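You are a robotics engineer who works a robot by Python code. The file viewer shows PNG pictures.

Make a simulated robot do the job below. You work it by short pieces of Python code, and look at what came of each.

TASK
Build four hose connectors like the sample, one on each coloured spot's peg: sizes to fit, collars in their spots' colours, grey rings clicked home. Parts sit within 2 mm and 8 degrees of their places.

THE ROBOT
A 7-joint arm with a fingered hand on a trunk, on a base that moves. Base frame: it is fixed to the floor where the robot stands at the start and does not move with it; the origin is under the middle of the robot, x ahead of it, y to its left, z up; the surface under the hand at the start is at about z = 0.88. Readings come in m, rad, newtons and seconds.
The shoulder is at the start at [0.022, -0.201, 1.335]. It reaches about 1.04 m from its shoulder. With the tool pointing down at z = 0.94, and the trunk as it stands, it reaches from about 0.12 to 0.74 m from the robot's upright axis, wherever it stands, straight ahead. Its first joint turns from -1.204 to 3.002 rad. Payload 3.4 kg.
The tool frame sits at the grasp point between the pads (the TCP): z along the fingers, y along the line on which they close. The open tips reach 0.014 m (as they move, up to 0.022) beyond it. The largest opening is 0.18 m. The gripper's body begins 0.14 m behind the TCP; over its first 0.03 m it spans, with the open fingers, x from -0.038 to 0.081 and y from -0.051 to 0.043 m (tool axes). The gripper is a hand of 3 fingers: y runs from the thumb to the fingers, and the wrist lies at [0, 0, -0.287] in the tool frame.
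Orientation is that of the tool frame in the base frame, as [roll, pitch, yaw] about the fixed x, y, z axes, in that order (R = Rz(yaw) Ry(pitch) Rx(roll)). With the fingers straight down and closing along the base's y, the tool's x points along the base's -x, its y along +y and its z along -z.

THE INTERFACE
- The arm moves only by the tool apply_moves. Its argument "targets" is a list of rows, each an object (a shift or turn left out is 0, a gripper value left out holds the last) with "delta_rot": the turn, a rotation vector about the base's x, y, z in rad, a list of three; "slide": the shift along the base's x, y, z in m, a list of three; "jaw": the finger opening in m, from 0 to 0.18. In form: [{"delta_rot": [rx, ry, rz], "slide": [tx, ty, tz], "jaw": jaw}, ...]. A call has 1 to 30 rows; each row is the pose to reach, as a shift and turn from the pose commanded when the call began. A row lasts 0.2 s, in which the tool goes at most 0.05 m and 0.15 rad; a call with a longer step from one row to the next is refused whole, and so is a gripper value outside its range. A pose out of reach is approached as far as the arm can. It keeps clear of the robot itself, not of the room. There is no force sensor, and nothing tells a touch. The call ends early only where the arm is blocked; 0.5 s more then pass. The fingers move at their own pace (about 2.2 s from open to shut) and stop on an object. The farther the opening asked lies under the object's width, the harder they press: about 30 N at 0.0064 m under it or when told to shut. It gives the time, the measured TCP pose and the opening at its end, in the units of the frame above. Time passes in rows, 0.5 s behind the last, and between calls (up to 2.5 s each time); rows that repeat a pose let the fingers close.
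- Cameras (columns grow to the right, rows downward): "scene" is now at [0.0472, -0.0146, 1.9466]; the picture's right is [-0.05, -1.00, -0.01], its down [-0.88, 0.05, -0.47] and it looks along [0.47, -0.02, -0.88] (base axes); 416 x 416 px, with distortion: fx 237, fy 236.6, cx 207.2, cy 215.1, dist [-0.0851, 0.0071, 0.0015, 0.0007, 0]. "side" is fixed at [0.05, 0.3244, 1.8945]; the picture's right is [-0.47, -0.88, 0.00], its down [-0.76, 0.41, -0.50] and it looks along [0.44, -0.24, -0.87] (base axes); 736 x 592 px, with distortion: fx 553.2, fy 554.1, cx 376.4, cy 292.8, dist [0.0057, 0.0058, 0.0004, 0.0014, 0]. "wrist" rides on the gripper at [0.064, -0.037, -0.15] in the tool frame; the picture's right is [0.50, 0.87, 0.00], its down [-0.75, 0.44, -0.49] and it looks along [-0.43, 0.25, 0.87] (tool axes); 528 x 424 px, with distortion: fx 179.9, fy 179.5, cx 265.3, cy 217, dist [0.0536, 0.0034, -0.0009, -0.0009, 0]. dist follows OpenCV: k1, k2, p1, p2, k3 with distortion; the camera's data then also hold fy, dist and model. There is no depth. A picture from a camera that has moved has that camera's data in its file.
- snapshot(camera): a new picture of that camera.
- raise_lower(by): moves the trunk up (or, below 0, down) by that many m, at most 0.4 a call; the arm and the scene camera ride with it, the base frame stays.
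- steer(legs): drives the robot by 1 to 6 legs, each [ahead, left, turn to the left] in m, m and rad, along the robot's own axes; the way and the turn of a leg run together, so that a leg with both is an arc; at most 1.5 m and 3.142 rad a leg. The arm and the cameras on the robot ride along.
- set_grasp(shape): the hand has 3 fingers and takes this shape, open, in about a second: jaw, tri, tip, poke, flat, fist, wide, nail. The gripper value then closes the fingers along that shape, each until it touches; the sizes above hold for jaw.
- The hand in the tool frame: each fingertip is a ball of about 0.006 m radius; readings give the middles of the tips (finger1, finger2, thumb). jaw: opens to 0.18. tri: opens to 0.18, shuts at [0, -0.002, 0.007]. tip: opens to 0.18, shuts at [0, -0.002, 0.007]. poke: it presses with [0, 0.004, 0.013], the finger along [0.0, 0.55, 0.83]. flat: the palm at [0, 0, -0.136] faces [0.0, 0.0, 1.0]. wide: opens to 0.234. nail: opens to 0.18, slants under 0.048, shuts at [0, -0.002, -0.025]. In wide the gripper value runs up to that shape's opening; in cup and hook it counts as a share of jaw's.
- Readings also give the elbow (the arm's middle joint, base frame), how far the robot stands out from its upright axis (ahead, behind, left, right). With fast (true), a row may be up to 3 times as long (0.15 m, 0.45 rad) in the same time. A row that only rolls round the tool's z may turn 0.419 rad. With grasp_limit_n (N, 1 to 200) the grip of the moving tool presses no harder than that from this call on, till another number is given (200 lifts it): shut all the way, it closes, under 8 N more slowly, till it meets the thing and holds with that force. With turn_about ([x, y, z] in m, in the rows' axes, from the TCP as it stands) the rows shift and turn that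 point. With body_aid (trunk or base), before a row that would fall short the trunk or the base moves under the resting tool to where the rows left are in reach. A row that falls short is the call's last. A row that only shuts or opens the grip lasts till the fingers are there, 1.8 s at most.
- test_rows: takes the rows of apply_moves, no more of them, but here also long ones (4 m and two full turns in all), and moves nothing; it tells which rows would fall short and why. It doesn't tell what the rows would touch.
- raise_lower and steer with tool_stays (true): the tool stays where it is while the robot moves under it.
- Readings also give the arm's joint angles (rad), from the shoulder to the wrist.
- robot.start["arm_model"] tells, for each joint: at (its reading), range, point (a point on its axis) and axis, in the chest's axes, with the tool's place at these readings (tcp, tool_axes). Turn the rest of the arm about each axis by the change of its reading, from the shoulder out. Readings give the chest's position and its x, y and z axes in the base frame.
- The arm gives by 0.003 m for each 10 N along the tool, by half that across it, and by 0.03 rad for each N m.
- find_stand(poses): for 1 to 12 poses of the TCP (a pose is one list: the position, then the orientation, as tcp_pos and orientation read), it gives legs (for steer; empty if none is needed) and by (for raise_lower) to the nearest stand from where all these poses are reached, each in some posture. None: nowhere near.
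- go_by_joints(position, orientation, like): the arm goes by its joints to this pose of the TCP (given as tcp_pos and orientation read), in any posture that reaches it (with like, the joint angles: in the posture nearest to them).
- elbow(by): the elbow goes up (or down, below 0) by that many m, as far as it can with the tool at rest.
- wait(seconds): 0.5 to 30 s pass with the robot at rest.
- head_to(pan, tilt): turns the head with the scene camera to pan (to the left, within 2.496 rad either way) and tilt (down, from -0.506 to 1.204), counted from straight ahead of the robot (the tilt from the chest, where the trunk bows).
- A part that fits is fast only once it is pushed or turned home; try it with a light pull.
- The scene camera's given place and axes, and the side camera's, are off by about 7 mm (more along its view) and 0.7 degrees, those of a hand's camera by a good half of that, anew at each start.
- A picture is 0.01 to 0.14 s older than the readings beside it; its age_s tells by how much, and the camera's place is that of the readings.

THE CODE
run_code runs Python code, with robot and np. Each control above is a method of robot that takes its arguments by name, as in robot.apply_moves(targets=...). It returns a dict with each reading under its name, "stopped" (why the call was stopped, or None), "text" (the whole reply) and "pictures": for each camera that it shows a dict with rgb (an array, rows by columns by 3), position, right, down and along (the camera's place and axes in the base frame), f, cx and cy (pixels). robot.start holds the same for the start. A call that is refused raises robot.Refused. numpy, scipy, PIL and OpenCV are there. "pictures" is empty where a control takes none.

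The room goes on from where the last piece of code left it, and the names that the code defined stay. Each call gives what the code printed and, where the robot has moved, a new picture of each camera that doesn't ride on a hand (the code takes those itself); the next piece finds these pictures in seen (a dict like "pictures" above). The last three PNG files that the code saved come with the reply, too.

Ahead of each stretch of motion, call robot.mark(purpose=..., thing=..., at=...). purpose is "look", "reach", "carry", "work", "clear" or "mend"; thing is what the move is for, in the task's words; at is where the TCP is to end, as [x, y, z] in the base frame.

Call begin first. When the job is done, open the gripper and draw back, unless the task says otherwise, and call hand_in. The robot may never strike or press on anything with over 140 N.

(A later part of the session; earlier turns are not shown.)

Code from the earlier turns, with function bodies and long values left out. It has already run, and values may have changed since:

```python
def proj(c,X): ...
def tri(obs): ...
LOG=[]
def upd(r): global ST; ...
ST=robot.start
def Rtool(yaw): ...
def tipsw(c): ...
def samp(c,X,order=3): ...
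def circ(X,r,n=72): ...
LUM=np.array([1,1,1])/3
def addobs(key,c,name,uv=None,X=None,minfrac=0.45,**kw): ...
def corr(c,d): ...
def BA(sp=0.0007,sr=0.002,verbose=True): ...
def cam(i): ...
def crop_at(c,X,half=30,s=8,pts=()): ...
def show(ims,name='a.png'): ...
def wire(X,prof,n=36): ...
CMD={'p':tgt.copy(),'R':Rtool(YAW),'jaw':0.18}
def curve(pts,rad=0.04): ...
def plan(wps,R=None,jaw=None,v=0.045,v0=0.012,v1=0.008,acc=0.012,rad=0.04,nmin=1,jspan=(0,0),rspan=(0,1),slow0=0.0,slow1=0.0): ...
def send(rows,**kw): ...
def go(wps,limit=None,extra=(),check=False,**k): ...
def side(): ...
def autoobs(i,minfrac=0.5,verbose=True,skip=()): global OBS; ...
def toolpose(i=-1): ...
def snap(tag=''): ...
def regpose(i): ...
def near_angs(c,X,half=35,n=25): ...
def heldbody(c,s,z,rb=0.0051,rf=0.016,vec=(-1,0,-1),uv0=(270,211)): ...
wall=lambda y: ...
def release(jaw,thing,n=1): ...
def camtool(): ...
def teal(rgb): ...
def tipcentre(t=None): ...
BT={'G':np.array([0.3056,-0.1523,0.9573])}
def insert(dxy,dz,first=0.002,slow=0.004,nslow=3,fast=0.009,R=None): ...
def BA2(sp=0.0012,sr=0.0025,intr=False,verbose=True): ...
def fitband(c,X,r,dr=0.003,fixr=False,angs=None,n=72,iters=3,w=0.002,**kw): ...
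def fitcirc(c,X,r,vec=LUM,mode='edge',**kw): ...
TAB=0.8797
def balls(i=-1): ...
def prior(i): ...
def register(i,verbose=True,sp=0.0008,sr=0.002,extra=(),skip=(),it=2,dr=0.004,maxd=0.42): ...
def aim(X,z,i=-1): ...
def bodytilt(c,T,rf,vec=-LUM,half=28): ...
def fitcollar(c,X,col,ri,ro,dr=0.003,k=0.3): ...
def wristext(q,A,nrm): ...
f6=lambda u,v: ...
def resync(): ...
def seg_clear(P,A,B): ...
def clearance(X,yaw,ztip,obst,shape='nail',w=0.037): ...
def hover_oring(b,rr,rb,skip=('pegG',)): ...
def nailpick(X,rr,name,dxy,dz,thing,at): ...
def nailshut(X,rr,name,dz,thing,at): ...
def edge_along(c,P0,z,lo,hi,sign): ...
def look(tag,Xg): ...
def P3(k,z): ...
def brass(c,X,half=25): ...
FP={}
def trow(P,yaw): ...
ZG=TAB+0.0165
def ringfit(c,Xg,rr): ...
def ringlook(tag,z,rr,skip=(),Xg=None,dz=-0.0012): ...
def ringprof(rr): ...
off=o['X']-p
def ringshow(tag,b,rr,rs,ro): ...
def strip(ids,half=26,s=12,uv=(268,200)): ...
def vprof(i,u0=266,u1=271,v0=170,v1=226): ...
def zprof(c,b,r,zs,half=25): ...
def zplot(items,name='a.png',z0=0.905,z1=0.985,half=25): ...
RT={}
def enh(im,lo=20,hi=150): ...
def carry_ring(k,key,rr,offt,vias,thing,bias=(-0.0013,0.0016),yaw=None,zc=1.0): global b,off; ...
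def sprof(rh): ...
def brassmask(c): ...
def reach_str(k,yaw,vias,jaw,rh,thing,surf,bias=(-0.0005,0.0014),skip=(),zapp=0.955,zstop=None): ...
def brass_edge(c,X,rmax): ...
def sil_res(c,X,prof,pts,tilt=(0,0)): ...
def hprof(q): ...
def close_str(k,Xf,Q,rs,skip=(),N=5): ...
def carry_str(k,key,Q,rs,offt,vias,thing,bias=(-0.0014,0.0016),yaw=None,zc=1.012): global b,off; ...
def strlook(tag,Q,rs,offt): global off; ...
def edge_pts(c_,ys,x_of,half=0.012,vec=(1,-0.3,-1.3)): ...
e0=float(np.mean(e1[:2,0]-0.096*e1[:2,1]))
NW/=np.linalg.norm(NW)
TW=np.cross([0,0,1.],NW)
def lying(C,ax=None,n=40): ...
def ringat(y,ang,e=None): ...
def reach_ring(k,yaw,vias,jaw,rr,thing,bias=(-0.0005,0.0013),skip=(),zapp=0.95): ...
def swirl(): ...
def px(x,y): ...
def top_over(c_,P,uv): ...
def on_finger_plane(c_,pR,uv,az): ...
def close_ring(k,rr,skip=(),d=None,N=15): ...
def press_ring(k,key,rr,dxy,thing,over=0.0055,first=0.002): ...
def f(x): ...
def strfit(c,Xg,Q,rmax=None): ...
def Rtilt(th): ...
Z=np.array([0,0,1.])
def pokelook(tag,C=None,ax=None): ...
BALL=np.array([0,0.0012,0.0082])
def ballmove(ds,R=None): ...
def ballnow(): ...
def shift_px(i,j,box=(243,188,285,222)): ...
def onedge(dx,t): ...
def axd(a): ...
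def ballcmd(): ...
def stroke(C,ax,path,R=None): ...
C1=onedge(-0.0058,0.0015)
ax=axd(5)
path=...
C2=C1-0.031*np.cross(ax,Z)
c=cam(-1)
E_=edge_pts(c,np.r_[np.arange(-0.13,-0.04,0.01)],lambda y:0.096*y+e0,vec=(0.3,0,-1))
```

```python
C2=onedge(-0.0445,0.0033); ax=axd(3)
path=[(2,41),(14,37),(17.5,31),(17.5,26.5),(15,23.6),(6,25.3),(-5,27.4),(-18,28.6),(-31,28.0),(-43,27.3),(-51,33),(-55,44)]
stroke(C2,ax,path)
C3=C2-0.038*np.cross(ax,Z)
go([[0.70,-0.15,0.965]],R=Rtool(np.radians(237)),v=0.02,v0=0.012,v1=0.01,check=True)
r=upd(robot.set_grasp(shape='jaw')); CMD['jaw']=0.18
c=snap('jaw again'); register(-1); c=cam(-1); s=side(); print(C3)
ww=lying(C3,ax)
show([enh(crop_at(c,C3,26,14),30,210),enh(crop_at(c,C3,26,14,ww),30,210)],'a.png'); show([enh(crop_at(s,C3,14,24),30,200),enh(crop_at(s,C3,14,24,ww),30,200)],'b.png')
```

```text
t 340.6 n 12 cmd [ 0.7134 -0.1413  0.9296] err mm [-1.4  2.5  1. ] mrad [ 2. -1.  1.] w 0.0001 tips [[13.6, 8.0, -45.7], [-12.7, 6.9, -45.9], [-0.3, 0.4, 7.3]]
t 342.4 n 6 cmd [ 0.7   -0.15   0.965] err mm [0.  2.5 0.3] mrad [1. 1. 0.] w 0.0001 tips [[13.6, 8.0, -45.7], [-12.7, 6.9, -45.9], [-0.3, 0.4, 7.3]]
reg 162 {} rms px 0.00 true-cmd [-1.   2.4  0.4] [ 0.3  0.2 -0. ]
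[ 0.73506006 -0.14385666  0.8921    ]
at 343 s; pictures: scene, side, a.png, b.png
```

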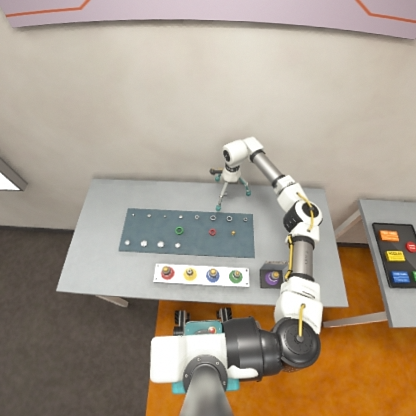

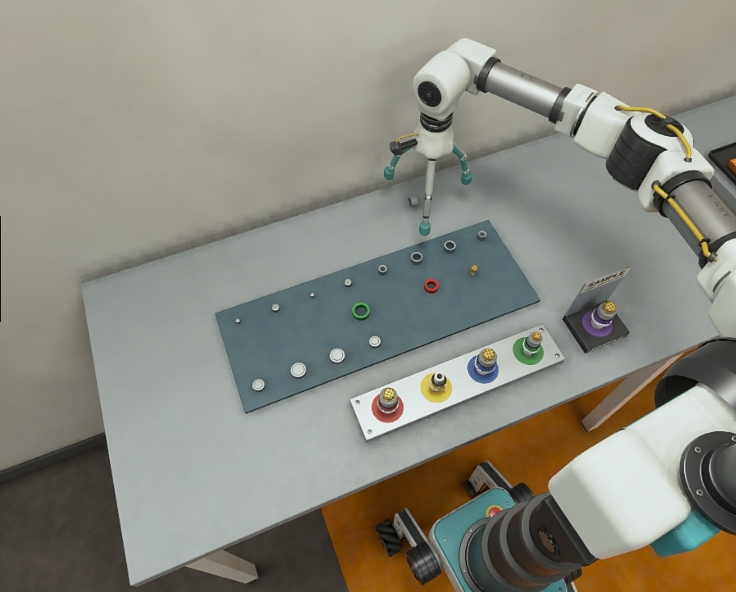

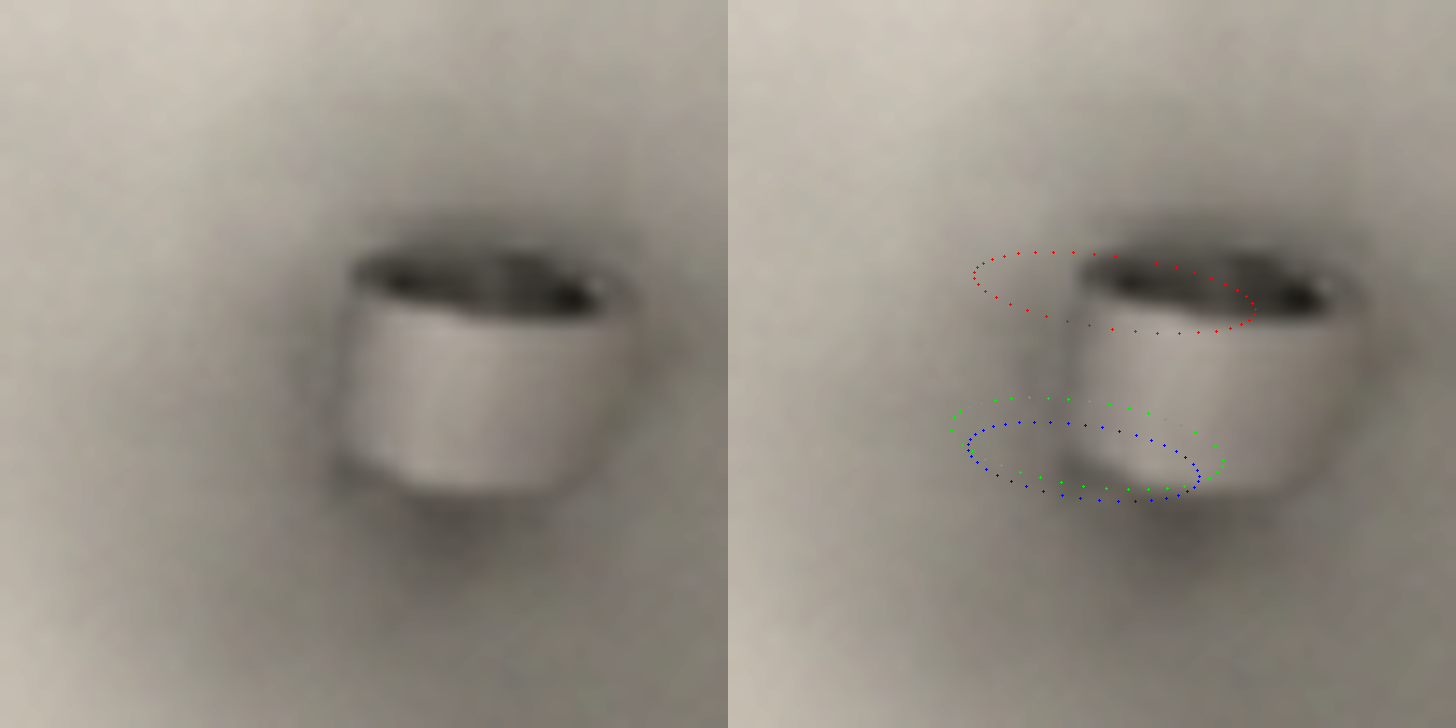

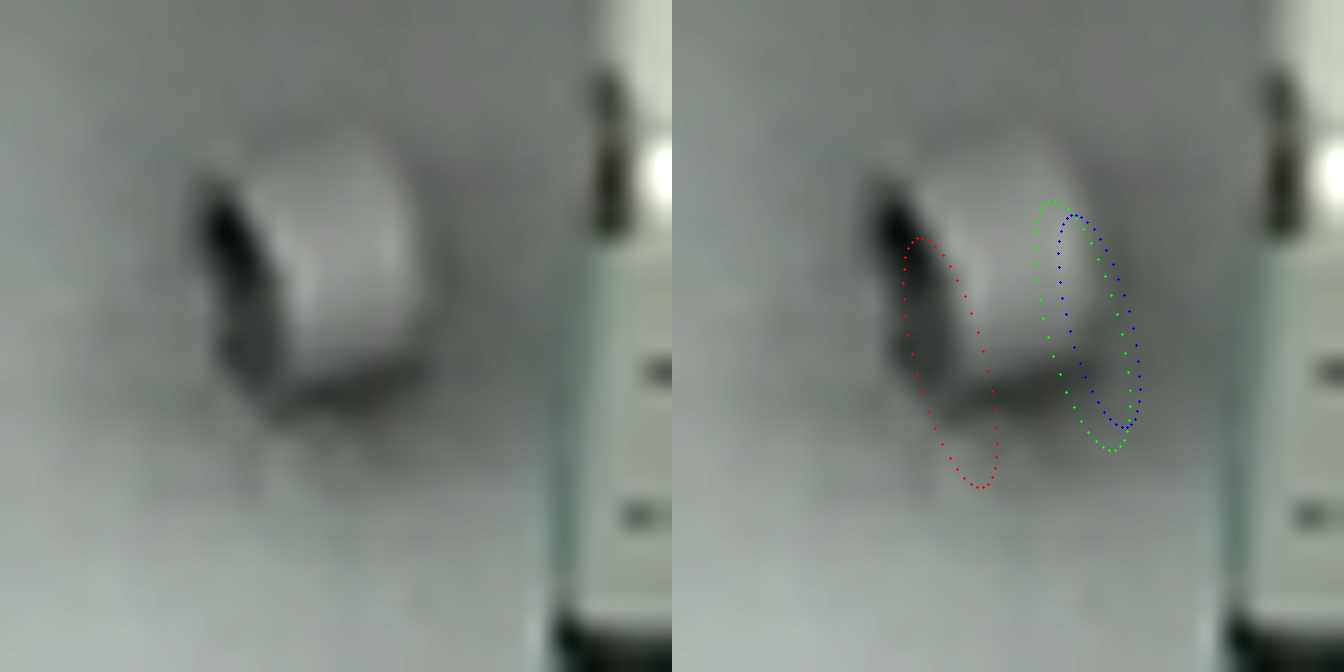

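```python
C3=np.array([0.7447,-0.1436,TAB+0.0124]); ax=axd(-1.5)
im0=enh(crop_at(c,C3,26,14,lying(C3,ax)),30,210)
yaw=np.degrees(np.arctan2(ax[1],ax[0]))+150; print(yaw)
a=np.r_[(C3+(0.0315-0.0193)*ax)[:2]-np.array([-0.0005,0.0016]),TAB+0.0217]
robot.mark(purpose='mend',thing='small grey ring',at=list(map(float,a+0.024*ax+[0,0,0.011])))
go([np.r_[a[:2],0.945],a],R=Rtool(np.radians(yaw)),jaw=0.05,v=0.012,v0=0.01,v1=0.005,acc=0.006,rad=0.02,nmin=9,check=True,limit=30)
c=snap('behind lid'); register(-1); c=cam(-1); p,R=regpose(len(LOG)-1)
B2=p+R@np.array(ST['fingertips'])[1]; print('ball behind centre',round(-(B2-C3)@ax*1000,1),'aside',round((B2-C3)@np.cross(ax,Z)*1000,1),'height',round((B2[2]-TAB)*1000,1))
show([im0,enh(crop_at(c,C3,26,14,lying(C3,ax)+balls()),30,210)],'a.png')
```

```text
236.01640955553557
t 345.6 n 9 cmd [ 0.746  -0.133   0.9014] err mm [0.7 1.8 1.4] mrad [-2.  1.  1.] w 0.0493 tips [[28.3, 17.2, 8.5], [-27.2, 16.5, 8.5], [0.3, -32.1, 7.9]]
reg 163 {} rms px 0.00 true-cmd [0.2 1.3 1. ] [-2.3  1.3  0.1]
ball behind centre 19.9 aside 1.4 height 14.2
at 346 s; pictures: scene, side, a.png
```

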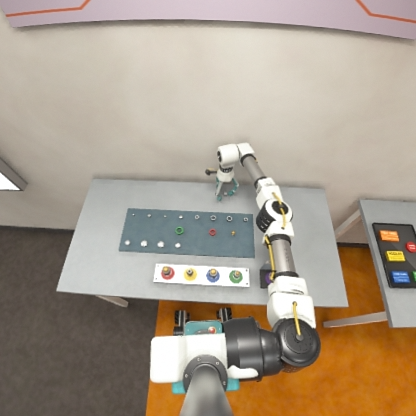

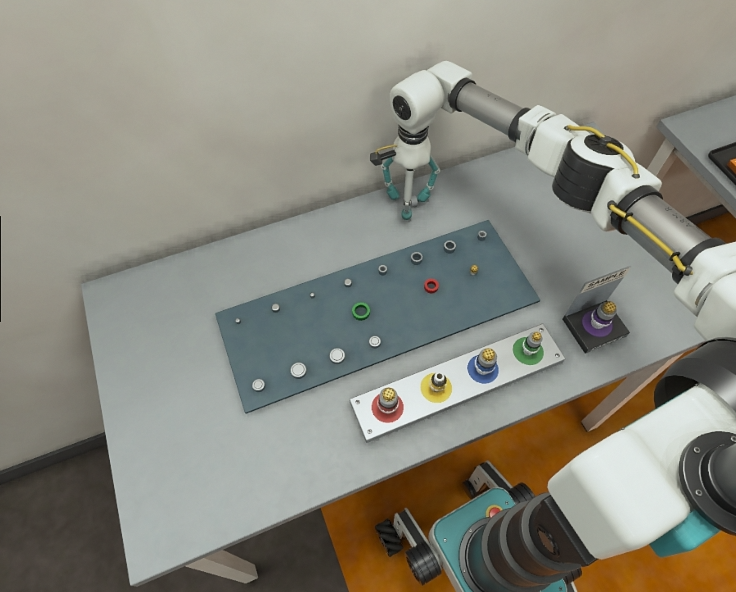

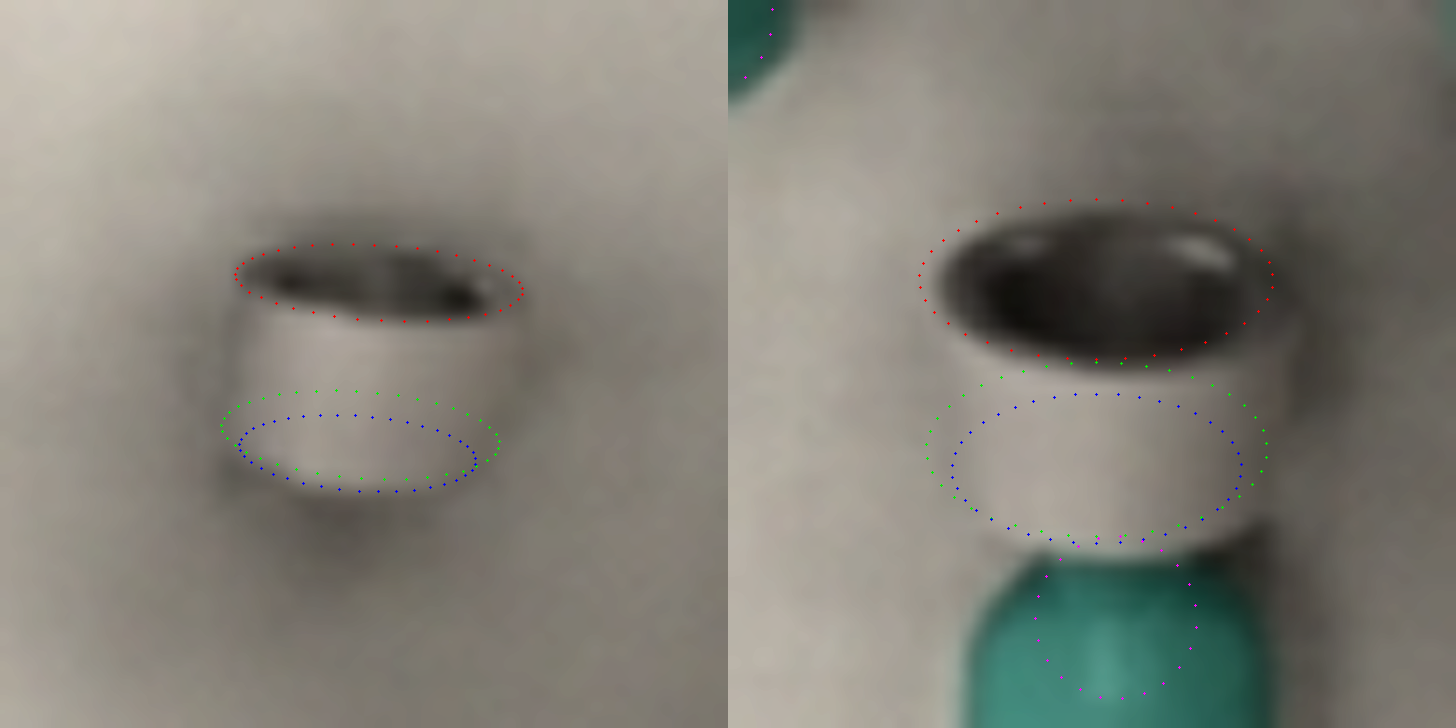

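```python
C3=C3+0.0013*np.cross(ax,Z)-0.0009*ax
send([{'slide':list(map(float,(f_*ax+u_*Z)/1000))} for f_,u_ in ((4.5,0.5),(7.8,2.5),(11.3,5.5),(15.3,8),(19.7,10),(24,11.5))])
c=snap('tipped'); register(-1); c=cam(-1); s=side(); p,R=regpose(len(LOG)-1)
Xu=np.r_[(C3+0.020*ax)[:2],TAB+0.0155]
show([enh(crop_at(c,Xu,34,11,wire(Xu,ringprof(0.0055))),30,210),enh(crop_at(s,Xu,17,22),30,200)],'a.png')
```

```text
t 347.4 n 6 cmd [ 0.7477 -0.1091  0.9129] err mm [-0.   2.  -0.4] mrad [-2.  1.  1.] w 0.0488 tips [[25.9, 16.1, 7.4], [-27.2, 16.5, 8.5], [0.3, -32.1, 7.9]]
reg 164 {} rms px 0.00 true-cmd [-0.5  1.4  0.3] [-2.7  0.7  0.5]
at 347 s; pictures: scene, side, a.png
```

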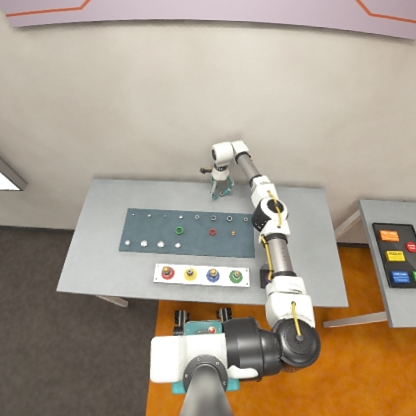

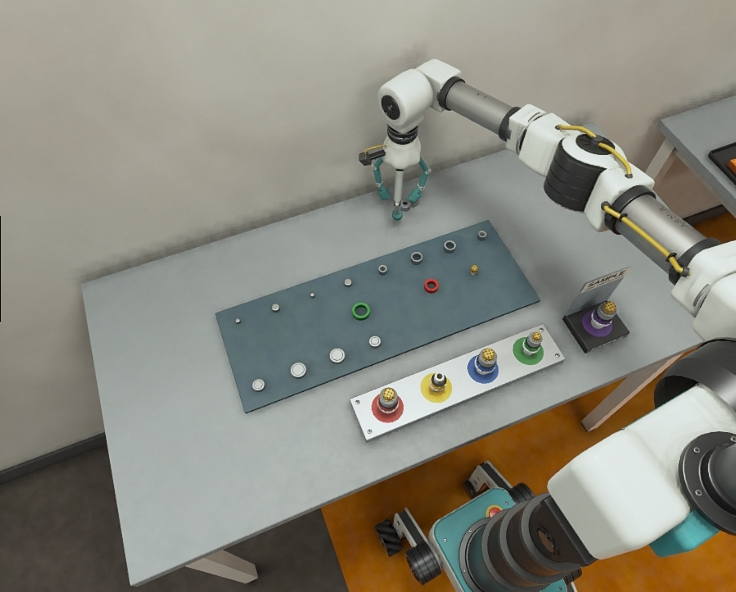

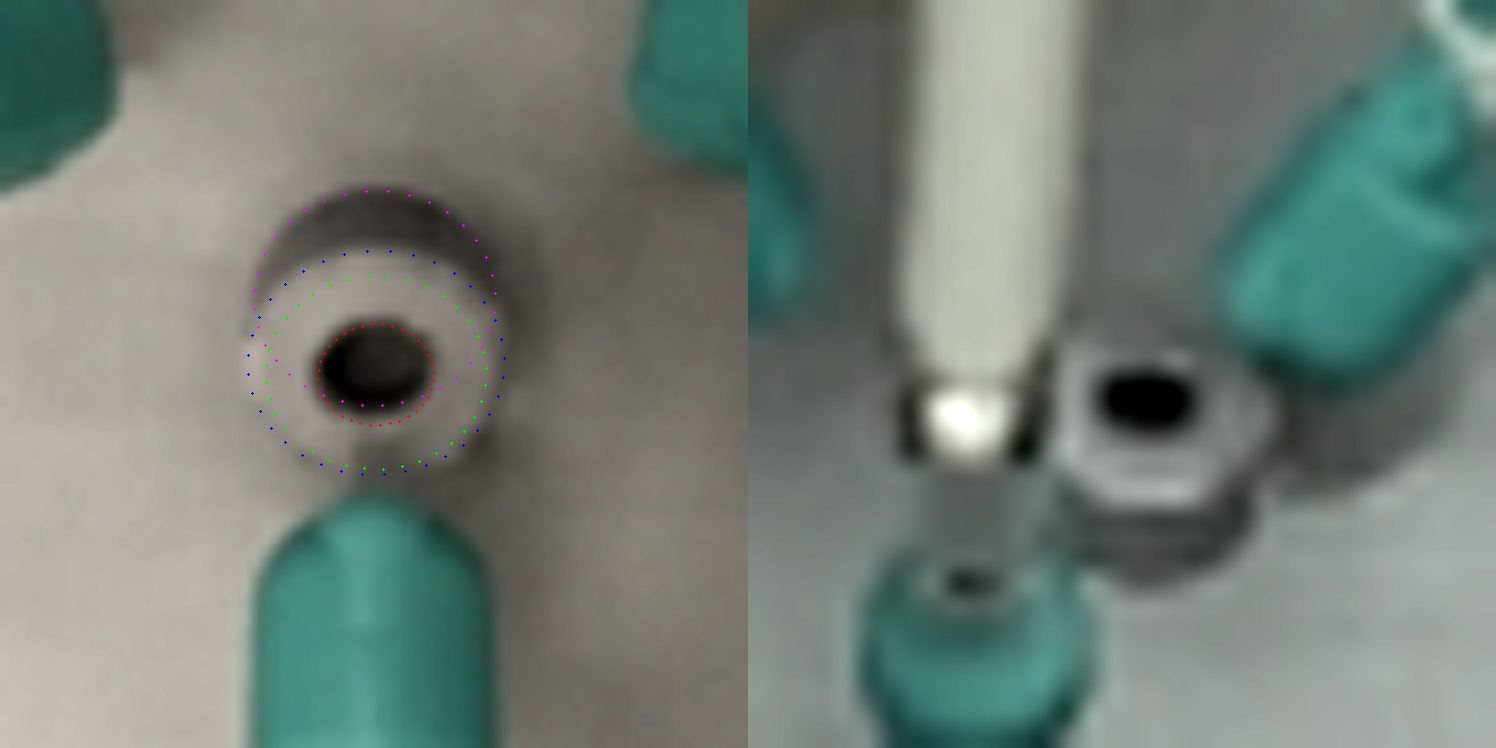

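```python
o=ringfit(c,Xu,0.0055); print(o['X'],o['r'],o['frac']); X=o['X']
e=p-CMD['p']; a=np.r_[X[:2]-e[:2]-(CMD['R']@np.array([0.0002,0.0006,0]))[:2],ZG]
robot.mark(purpose='reach',thing='small grey ring',at=list(map(float,a)))
go([np.r_[a[:2],0.911],a],jaw=0.044,jspan=(0.5,1),v=0.009,v0=0.007,v1=0.005,rad=0.008)
c,p,R,o=ringlook('at gS1 again',TAB+0.0155,0.0055,Xg=X)
d=o['X']-(p+R@np.array([0.0002,0.0006,0])); d[2]=0; print(d)
offt=close_ring('gS1',0.0055,d=d if np.linalg.norm(d)>0.0012 else None,N=11)
```

```text
[ 0.74730003 -0.12408436  0.8952    ] 0.00558174487036159 1.0
t 349.5 n 4 cmd [ 0.7472 -0.1253  0.8962] err mm [-1.   1.1 -0.5] mrad [-2.  1.  1.] w 0.0443 tips [[25.4, 15.0, 7.2], [-25.4, 15.8, 7.1], [0.5, -27.6, 7.4]]
reg 165 {} rms px 0.00 true-cmd [-0.8  1.  -0.4] [-2.2  0.9  0.1]
at gS1 again hole [ 0.745  -0.1212  0.8952] r 0.0055 0.95 [264.9 206.9] tcp [ 0.7464 -0.1243  0.8958] tool off [ 1.8 -2.9  0.6] tips [-0.2  1.4  7.2] 29.0
[-0.00198872  0.00326955  0.        ]
t 351.9 n 3 cmd [ 0.7452 -0.122   0.8962] err mm [-2.7  2.2 -0.5] mrad [-2.  1. -1.] w 0.0221 tips [[13.9, 8.0, 6.5], [-15.0, 7.9, 6.6], [0.4, -15.7, 5.8]]
reg 166 {} rms px 0.00 true-cmd [-2.1  2.5 -0.5] [-2.5  1.1 -1.3]
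closed gS1 hole [ 0.7447 -0.1201  0.8952] r 0.0055 0.93 [268.4 210.3] tcp [ 0.7431 -0.1195  0.8957] tool off [0.4 1.7 0.5] tips [-0.5  0.5  6.3] 16.2
swirl 1.2192300639597136
at 352 s; pictures: scene, side, b.png
```

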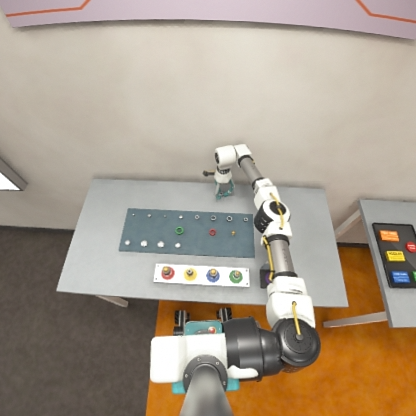

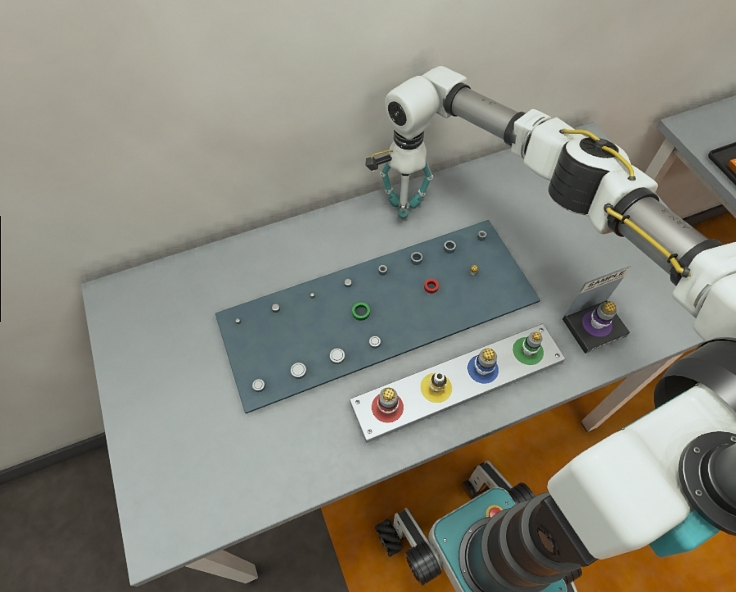

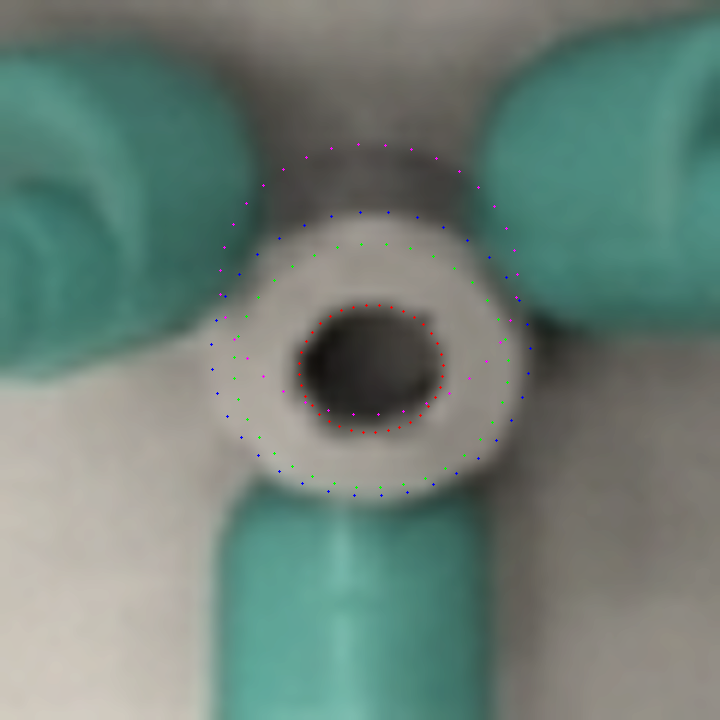

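```python
obs=[]
for nm,c_ in [('side',side())]+[(i,cam(i)) for i in (131,136,146,148,125,128)]:
    u_=proj(c_,BT['Y'])[0]
    if not(8<u_[0]<c_['rgb'].shape[1]-8 and 8<u_[1]<c_['rgb'].shape[0]-8): continue
    o_=fitcirc(c_,BT['Y'],0.0052,LUM,dr=0.003)
    if o_: print(nm,o_['X'].round(4),round(o_['r'],4),round(o_['frac'],2))
    if o_ and o_['frac']>0.7: obs.append((c_,o_['uv']))
if len(obs)>1:
    T,e=tri(obs); print('yellow top',T.round(4))
    assert np.linalg.norm(T-BT['Y'])<0.003
G_=carry_ring('gS1','Y',0.0055,offt,[np.r_[CMD['p'][:2],0.975],[0.40,0.02,1.002]],'small grey ring',bias=(-0.0016,0.0015),zc=1.002)
```

```text
side [0.3245 0.0461 0.9575] 0.0051 1.0
131 [0.3249 0.0468 0.9575] 0.0053 0.85
136 [0.3248 0.0469 0.9575] 0.0054 0.85
146 [0.3248 0.0464 0.9575] 0.0053 1.0
148 [0.3249 0.0466 0.9575] 0.0053 1.0
125 [0.3244 0.0457 0.9575] 0.0049 1.0
128 [0.3244 0.0456 0.9575] 0.005 1.0
yellow top [0.3247 0.0465 0.9582]
t 356.3 n 15 cmd [0.3248 0.0452 0.979 ] err mm [ 0.5  2.3 -0.2] mrad [-2.  1. -1.] w 0.0209 tips [[13.9, 8.8, 7.1], [-13.7, 7.7, 7.4], [0.4, -15.7, 5.8]]
reg 167 {'pegR': 0.68, 'pegY': 0.44, 'pegB': 0.51, 'pegG': 0.54, 'disc2': 0.51, 'disc3': 1.0} rms px 0.27 true-cmd [-1.4  1.4 -0.4] [-2.   2.3 -1.1]
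ring [0.325  0.046  0.9781] fit [0.3261 0.0463 0.9781] 0.72 [269.6 210. ] body [0.3248 0.0461 0.9575] diff mm [ -0.2   0.1 -20.6] (array([0.00041847, 0.00025921, 0.00676667]), np.float64(0.015959219129325318))
at 356 s; pictures: scene, side, a.png
```

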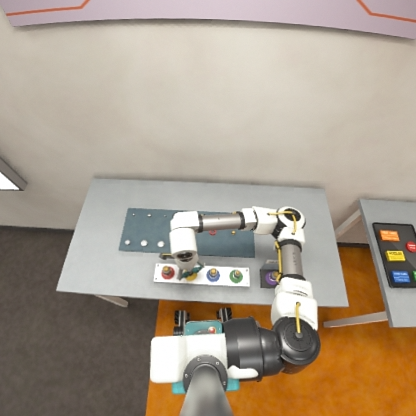

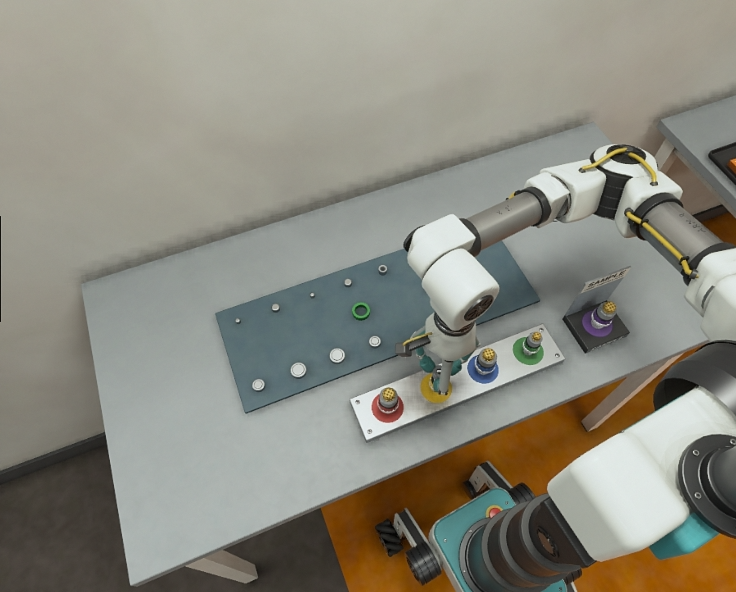

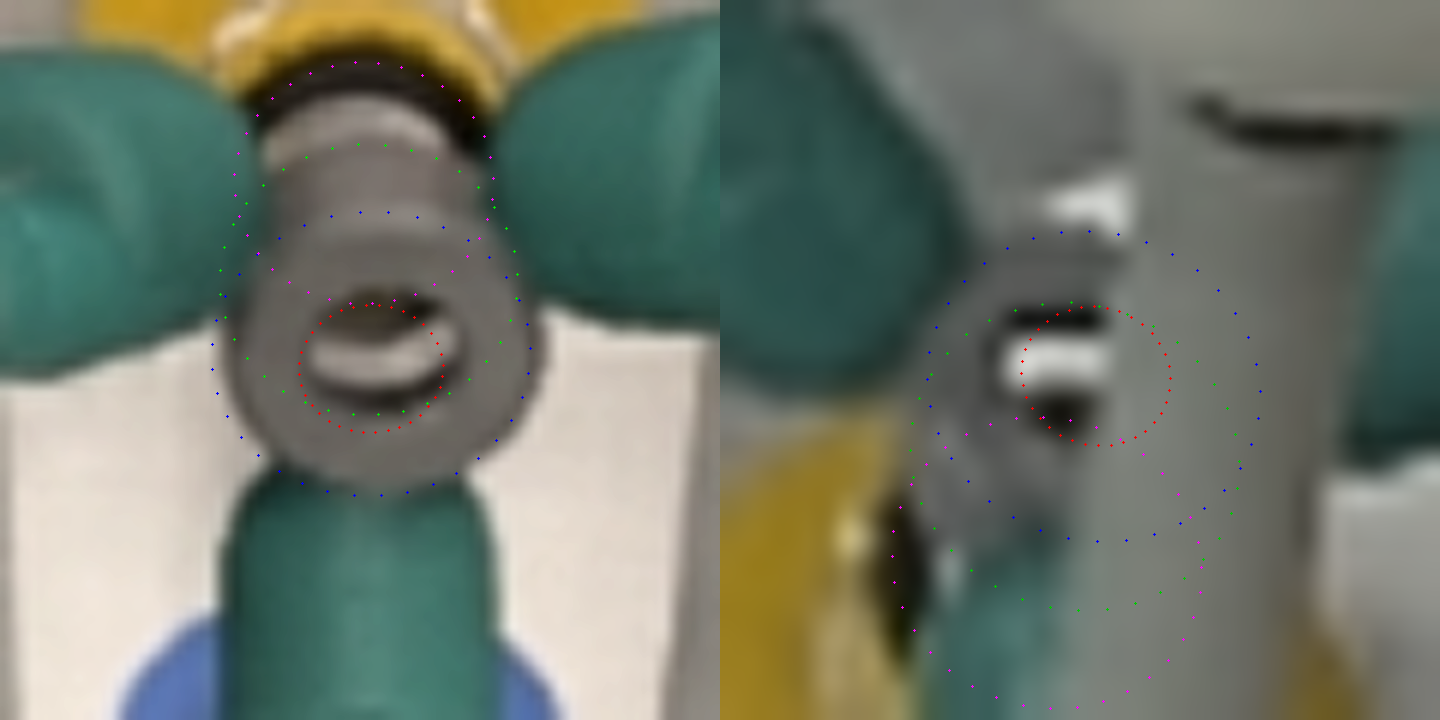

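```python
off=off+np.array([0.001,0.0004,0]); BT['Y']=np.array([0.3247,0.0463,0.9575]); b=BT['Y']
zh,e=press_ring('gS1','Y',0.0055,(-0.0016,-0.0002),'small grey ring',over=0.0055,first=0.002); print(zh,e)
```

```text
t 357.7 n 4 cmd [0.3232 0.045  0.9673] err mm [ 0.1  2.7 -1.5] mrad [-2.  1. -1.] w 0.021 tips [[13.9, 8.8, 7.1], [-13.7, 7.7, 7.4], [0.4, -15.7, 5.8]]
reg 168 {'pegR': 0.67, 'pegB': 0.39, 'pegG': 0.57, 'disc2': 0.42, 'disc3': 1.0} rms px 0.26 true-cmd [-1.5  1.1  0. ] [-2.2  1.3 -0.1]
lag 0.0 centre err [0.4 0.4] swirl 1.5
t 358.8 n 4 cmd [0.3234 0.0453 0.9543] err mm [-0.4  1.4  4.4] mrad [-1.  0.  1.] w 0.022 tips [[13.9, 8.8, 7.1], [-13.7, 7.7, 7.4], [-0.8, -13.7, 6.0]]
reg 169 {'pegR': 0.6, 'pegY': 0.36, 'pegB': 0.51, 'pegG': 0.56, 'disc3': 1.0} rms px 0.34 true-cmd [-1.5  1.4  4.8] [-1.3 -0.5 -0.3]
pressed tcp [0.3219 0.0467 0.9591] home 0.9598 swirl 0.1
t 360.0 n 3 cmd [0.3234 0.0453 0.966 ] err mm [ 0.9  1.7 -0.7] mrad [-2.  1. -1.] w 0.0211 tips [[13.9, 8.8, 7.1], [-13.7, 9.0, 7.6], [0.5, -14.8, 7.0]]
reg 170 {'pegR': 0.64, 'pegY': 0.36, 'pegB': 0.38, 'pegG': 0.58, 'disc2': 0.4, 'disc3': 1.0} rms px 0.31 true-cmd [-2.1  1.1 -0.1] [-2.1  1.2 -1.4]
pulled tcp [0.3214 0.0464 0.9659] swirl 0.3
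0.9598142688482413 [6.79116262e-04 7.62676584e-05]
at 360 s; pictures: scene, side, b.png, a.png
```

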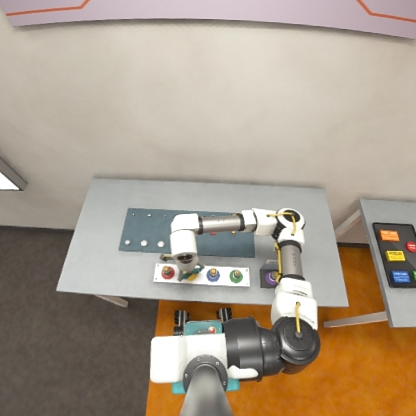

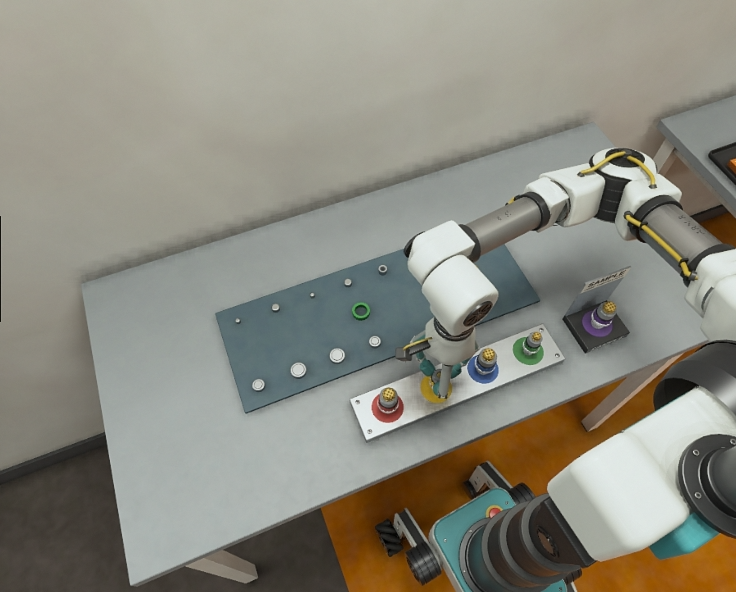

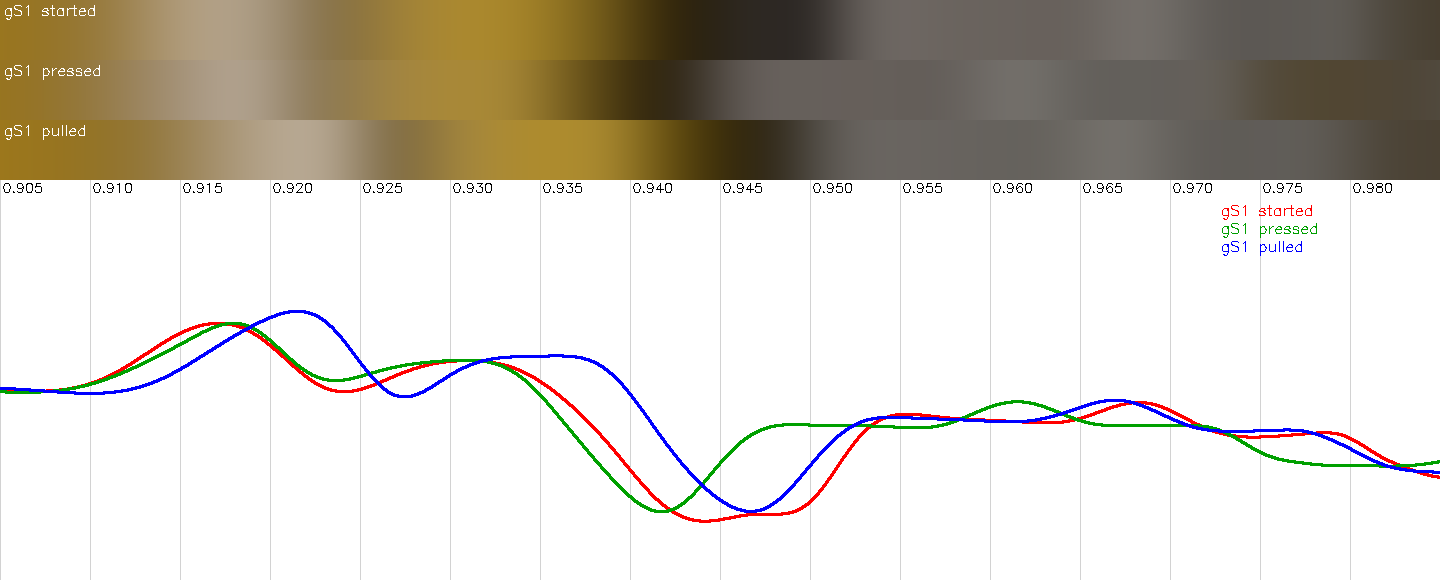

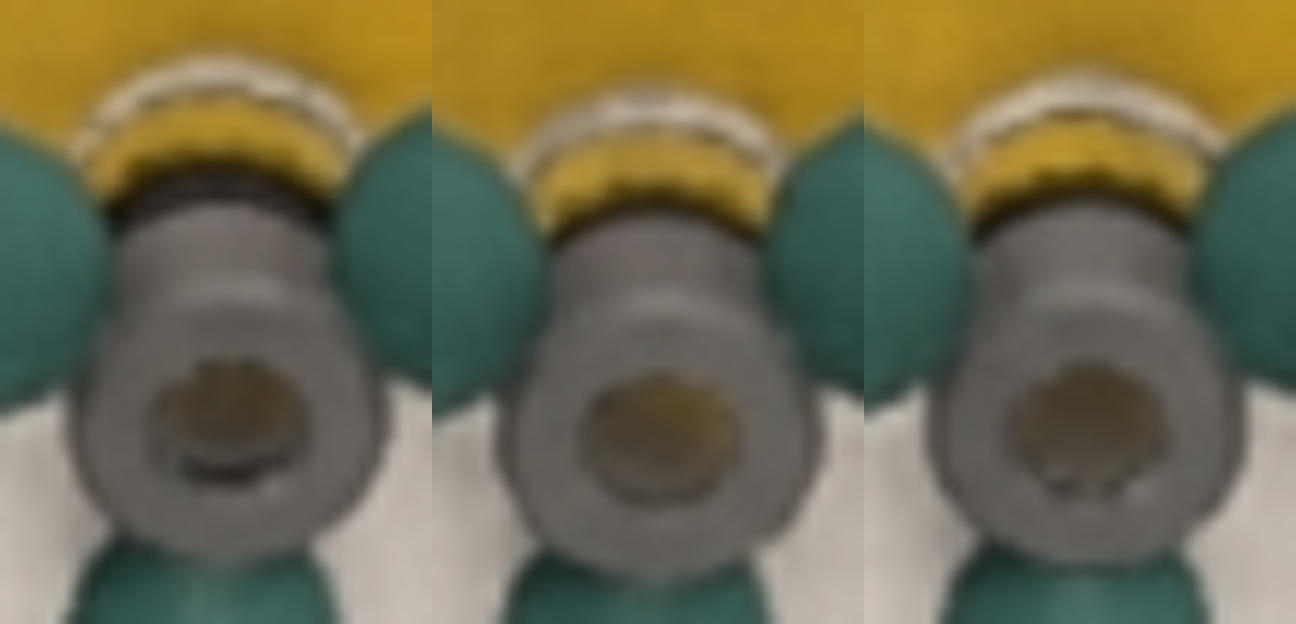

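```python
print(CMD['p'], BT, RT, FP, len(LOG))
b=BT['Y']
robot.mark(purpose='carry',thing='yellow connector, back down on its peg',at=[0.3238,0.0453,0.9587])
z0=CMD['p'][2]; r=send([{'slide':[0.0004,0,float(z-z0)]} for z in (0.962,0.9587)])
r=release(0.040,'small grey ring')
c=snap('Y ring released'); register(-1); c=cam(-1)
o=ringfit(c,np.r_[b[:2],0.9593],0.0055); print(o['X'],o['r'],o['frac'])
show([enh(crop_at(c,np.r_[b[:2],0.945],36,12),10,200)],'b.png')
zplot([(c,o['X'],0.0135,'Y now'),(cam(169),RT['G'],0.0135,'169')],'a.png')
print(LOG[169]['tag'])
```

```text
[0.32342924 0.04527582 0.96601427] {'G': array([ 0.30564287, -0.15258093,  0.9575    ]), 'B': array([ 0.31527636, -0.05381855,  0.9575    ]), 'Y': array([0.3247, 0.0463, 0.9575]), 'R': array([0.3349, 0.1456, 0.9575])} {'R': array([0.3349, 0.1456, 0.9593]), 'B': array([ 0.31543126, -0.05366705,  0.9593    ]), 'G': array([ 0.30546508, -0.15274671,  0.9593    ])} {'fL2': array([ 0.3847, -0.318 ,  0.8972]), 'fS2': array([ 0.51388437, -0.16162445,  0.90593747]), 'fL1': array([ 0.7177, -0.2097,  0.8972]), 'fS1': array([ 0.6078    , -0.5158    ,  0.89872349]), 'gS2': array([ 0.2593, -0.4693,  0.895 ]), 'gL1': array([ 0.52846192, -0.3282077 ,  0.895     ]), 'gL2': array([ 0.4264, -0.522 ,  0.895 ]), 'gS1': array([ 0.751 , -0.1025,  0.895 ])} 171
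t 361.2 n 2 cmd [0.3238 0.0453 0.9587] err mm [-0.8  2.5  2.5] mrad [-1.  0.  1.] w 0.0216 tips [[13.4, 7.4, 6.8], [-13.7, 9.0, 7.6], [0.5, -14.8, 7.0]]
t 362.4 n 1 cmd [0.3238 0.0453 0.9587] err mm [-0.6  1.2 -0.4] mrad [-2.  1. -1.] w 0.0411 tips [[22.4, 12.3, 6.5], [-22.7, 13.5, 7.5], [0.3, -26.0, 7.6]]
reg 171 {'pegR': 0.64, 'pegY': 0.36, 'pegB': 0.54, 'pegG': 0.6, 'disc3': 1.0} rms px 0.31 true-cmd [-2.   1.3 -0.2] [-1.7  1.1 -0.6]
[0.32475917 0.04595985 0.9593    ] 0.006374117455815647 0.9069767441860465
gS1 pressed
at 362 s; pictures: scene, side, b.png, a.png
```

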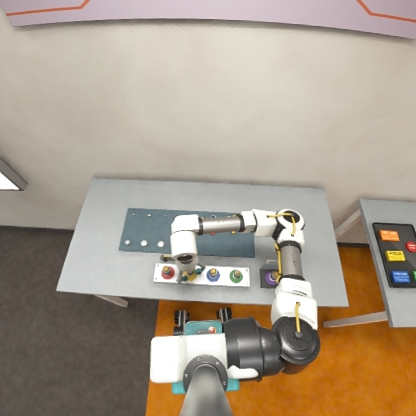

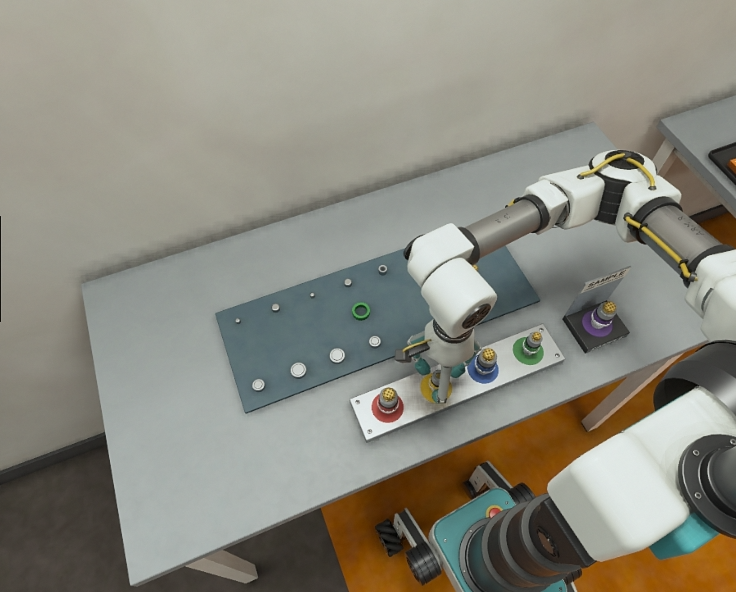

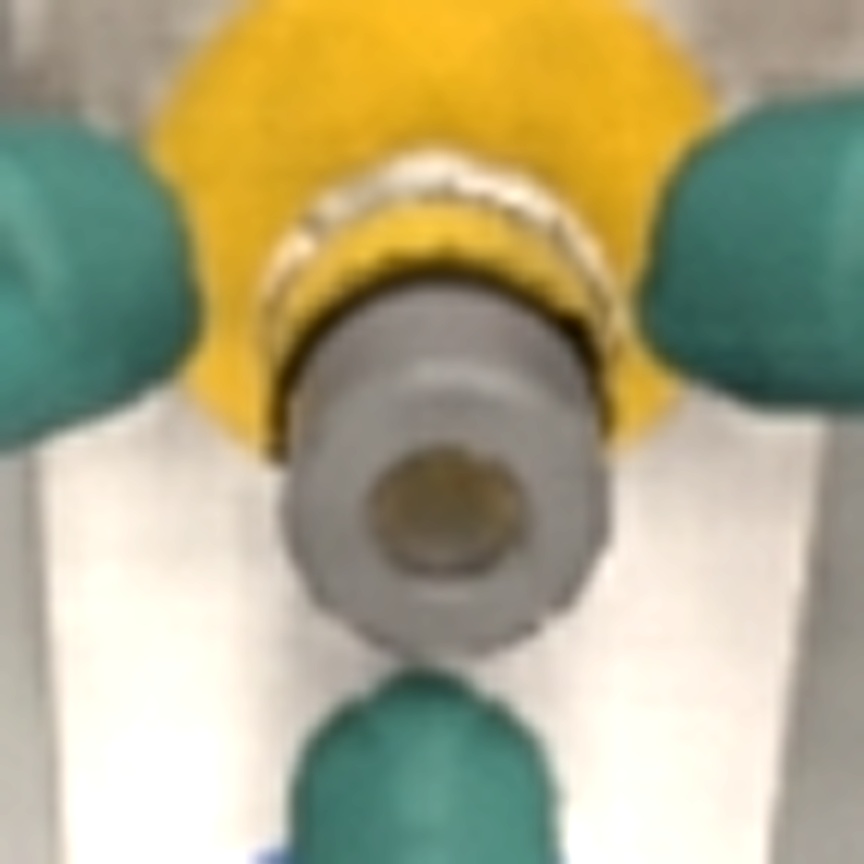

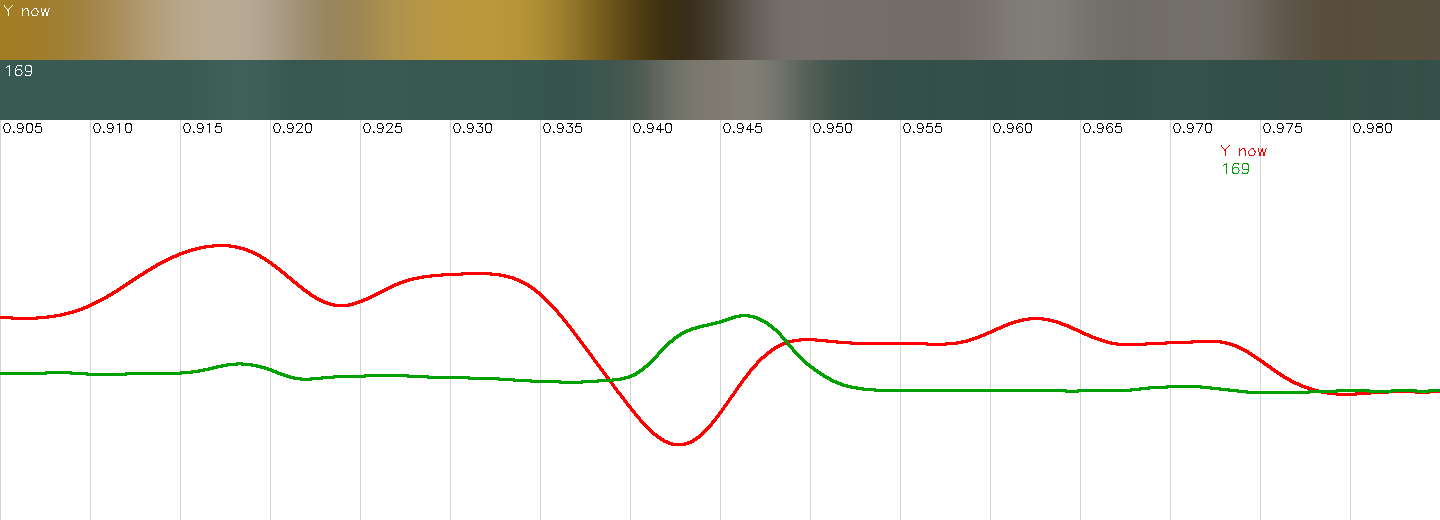

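```python
RT['Y']=np.r_[o['X'][:2],0.9593]
zplot([(cam(171),RT['Y'],0.0135,'Y now'),(cam(143),RT['G'],0.0135,'G released'),(cam(169),RT['Y'],0.0135,'Y pressed'),(cam(170),RT['Y'],0.0135,'Y pulled')],'a.png')
show([enh(crop_at(cam(171),np.r_[RT['Y'][:2],0.945],30,12),10,200),enh(crop_at(cam(143),np.r_[RT['G'][:2],0.945],30,12),10,200)],'b.png')
```

```text
at 362 s; pictures: a.png, b.png
```

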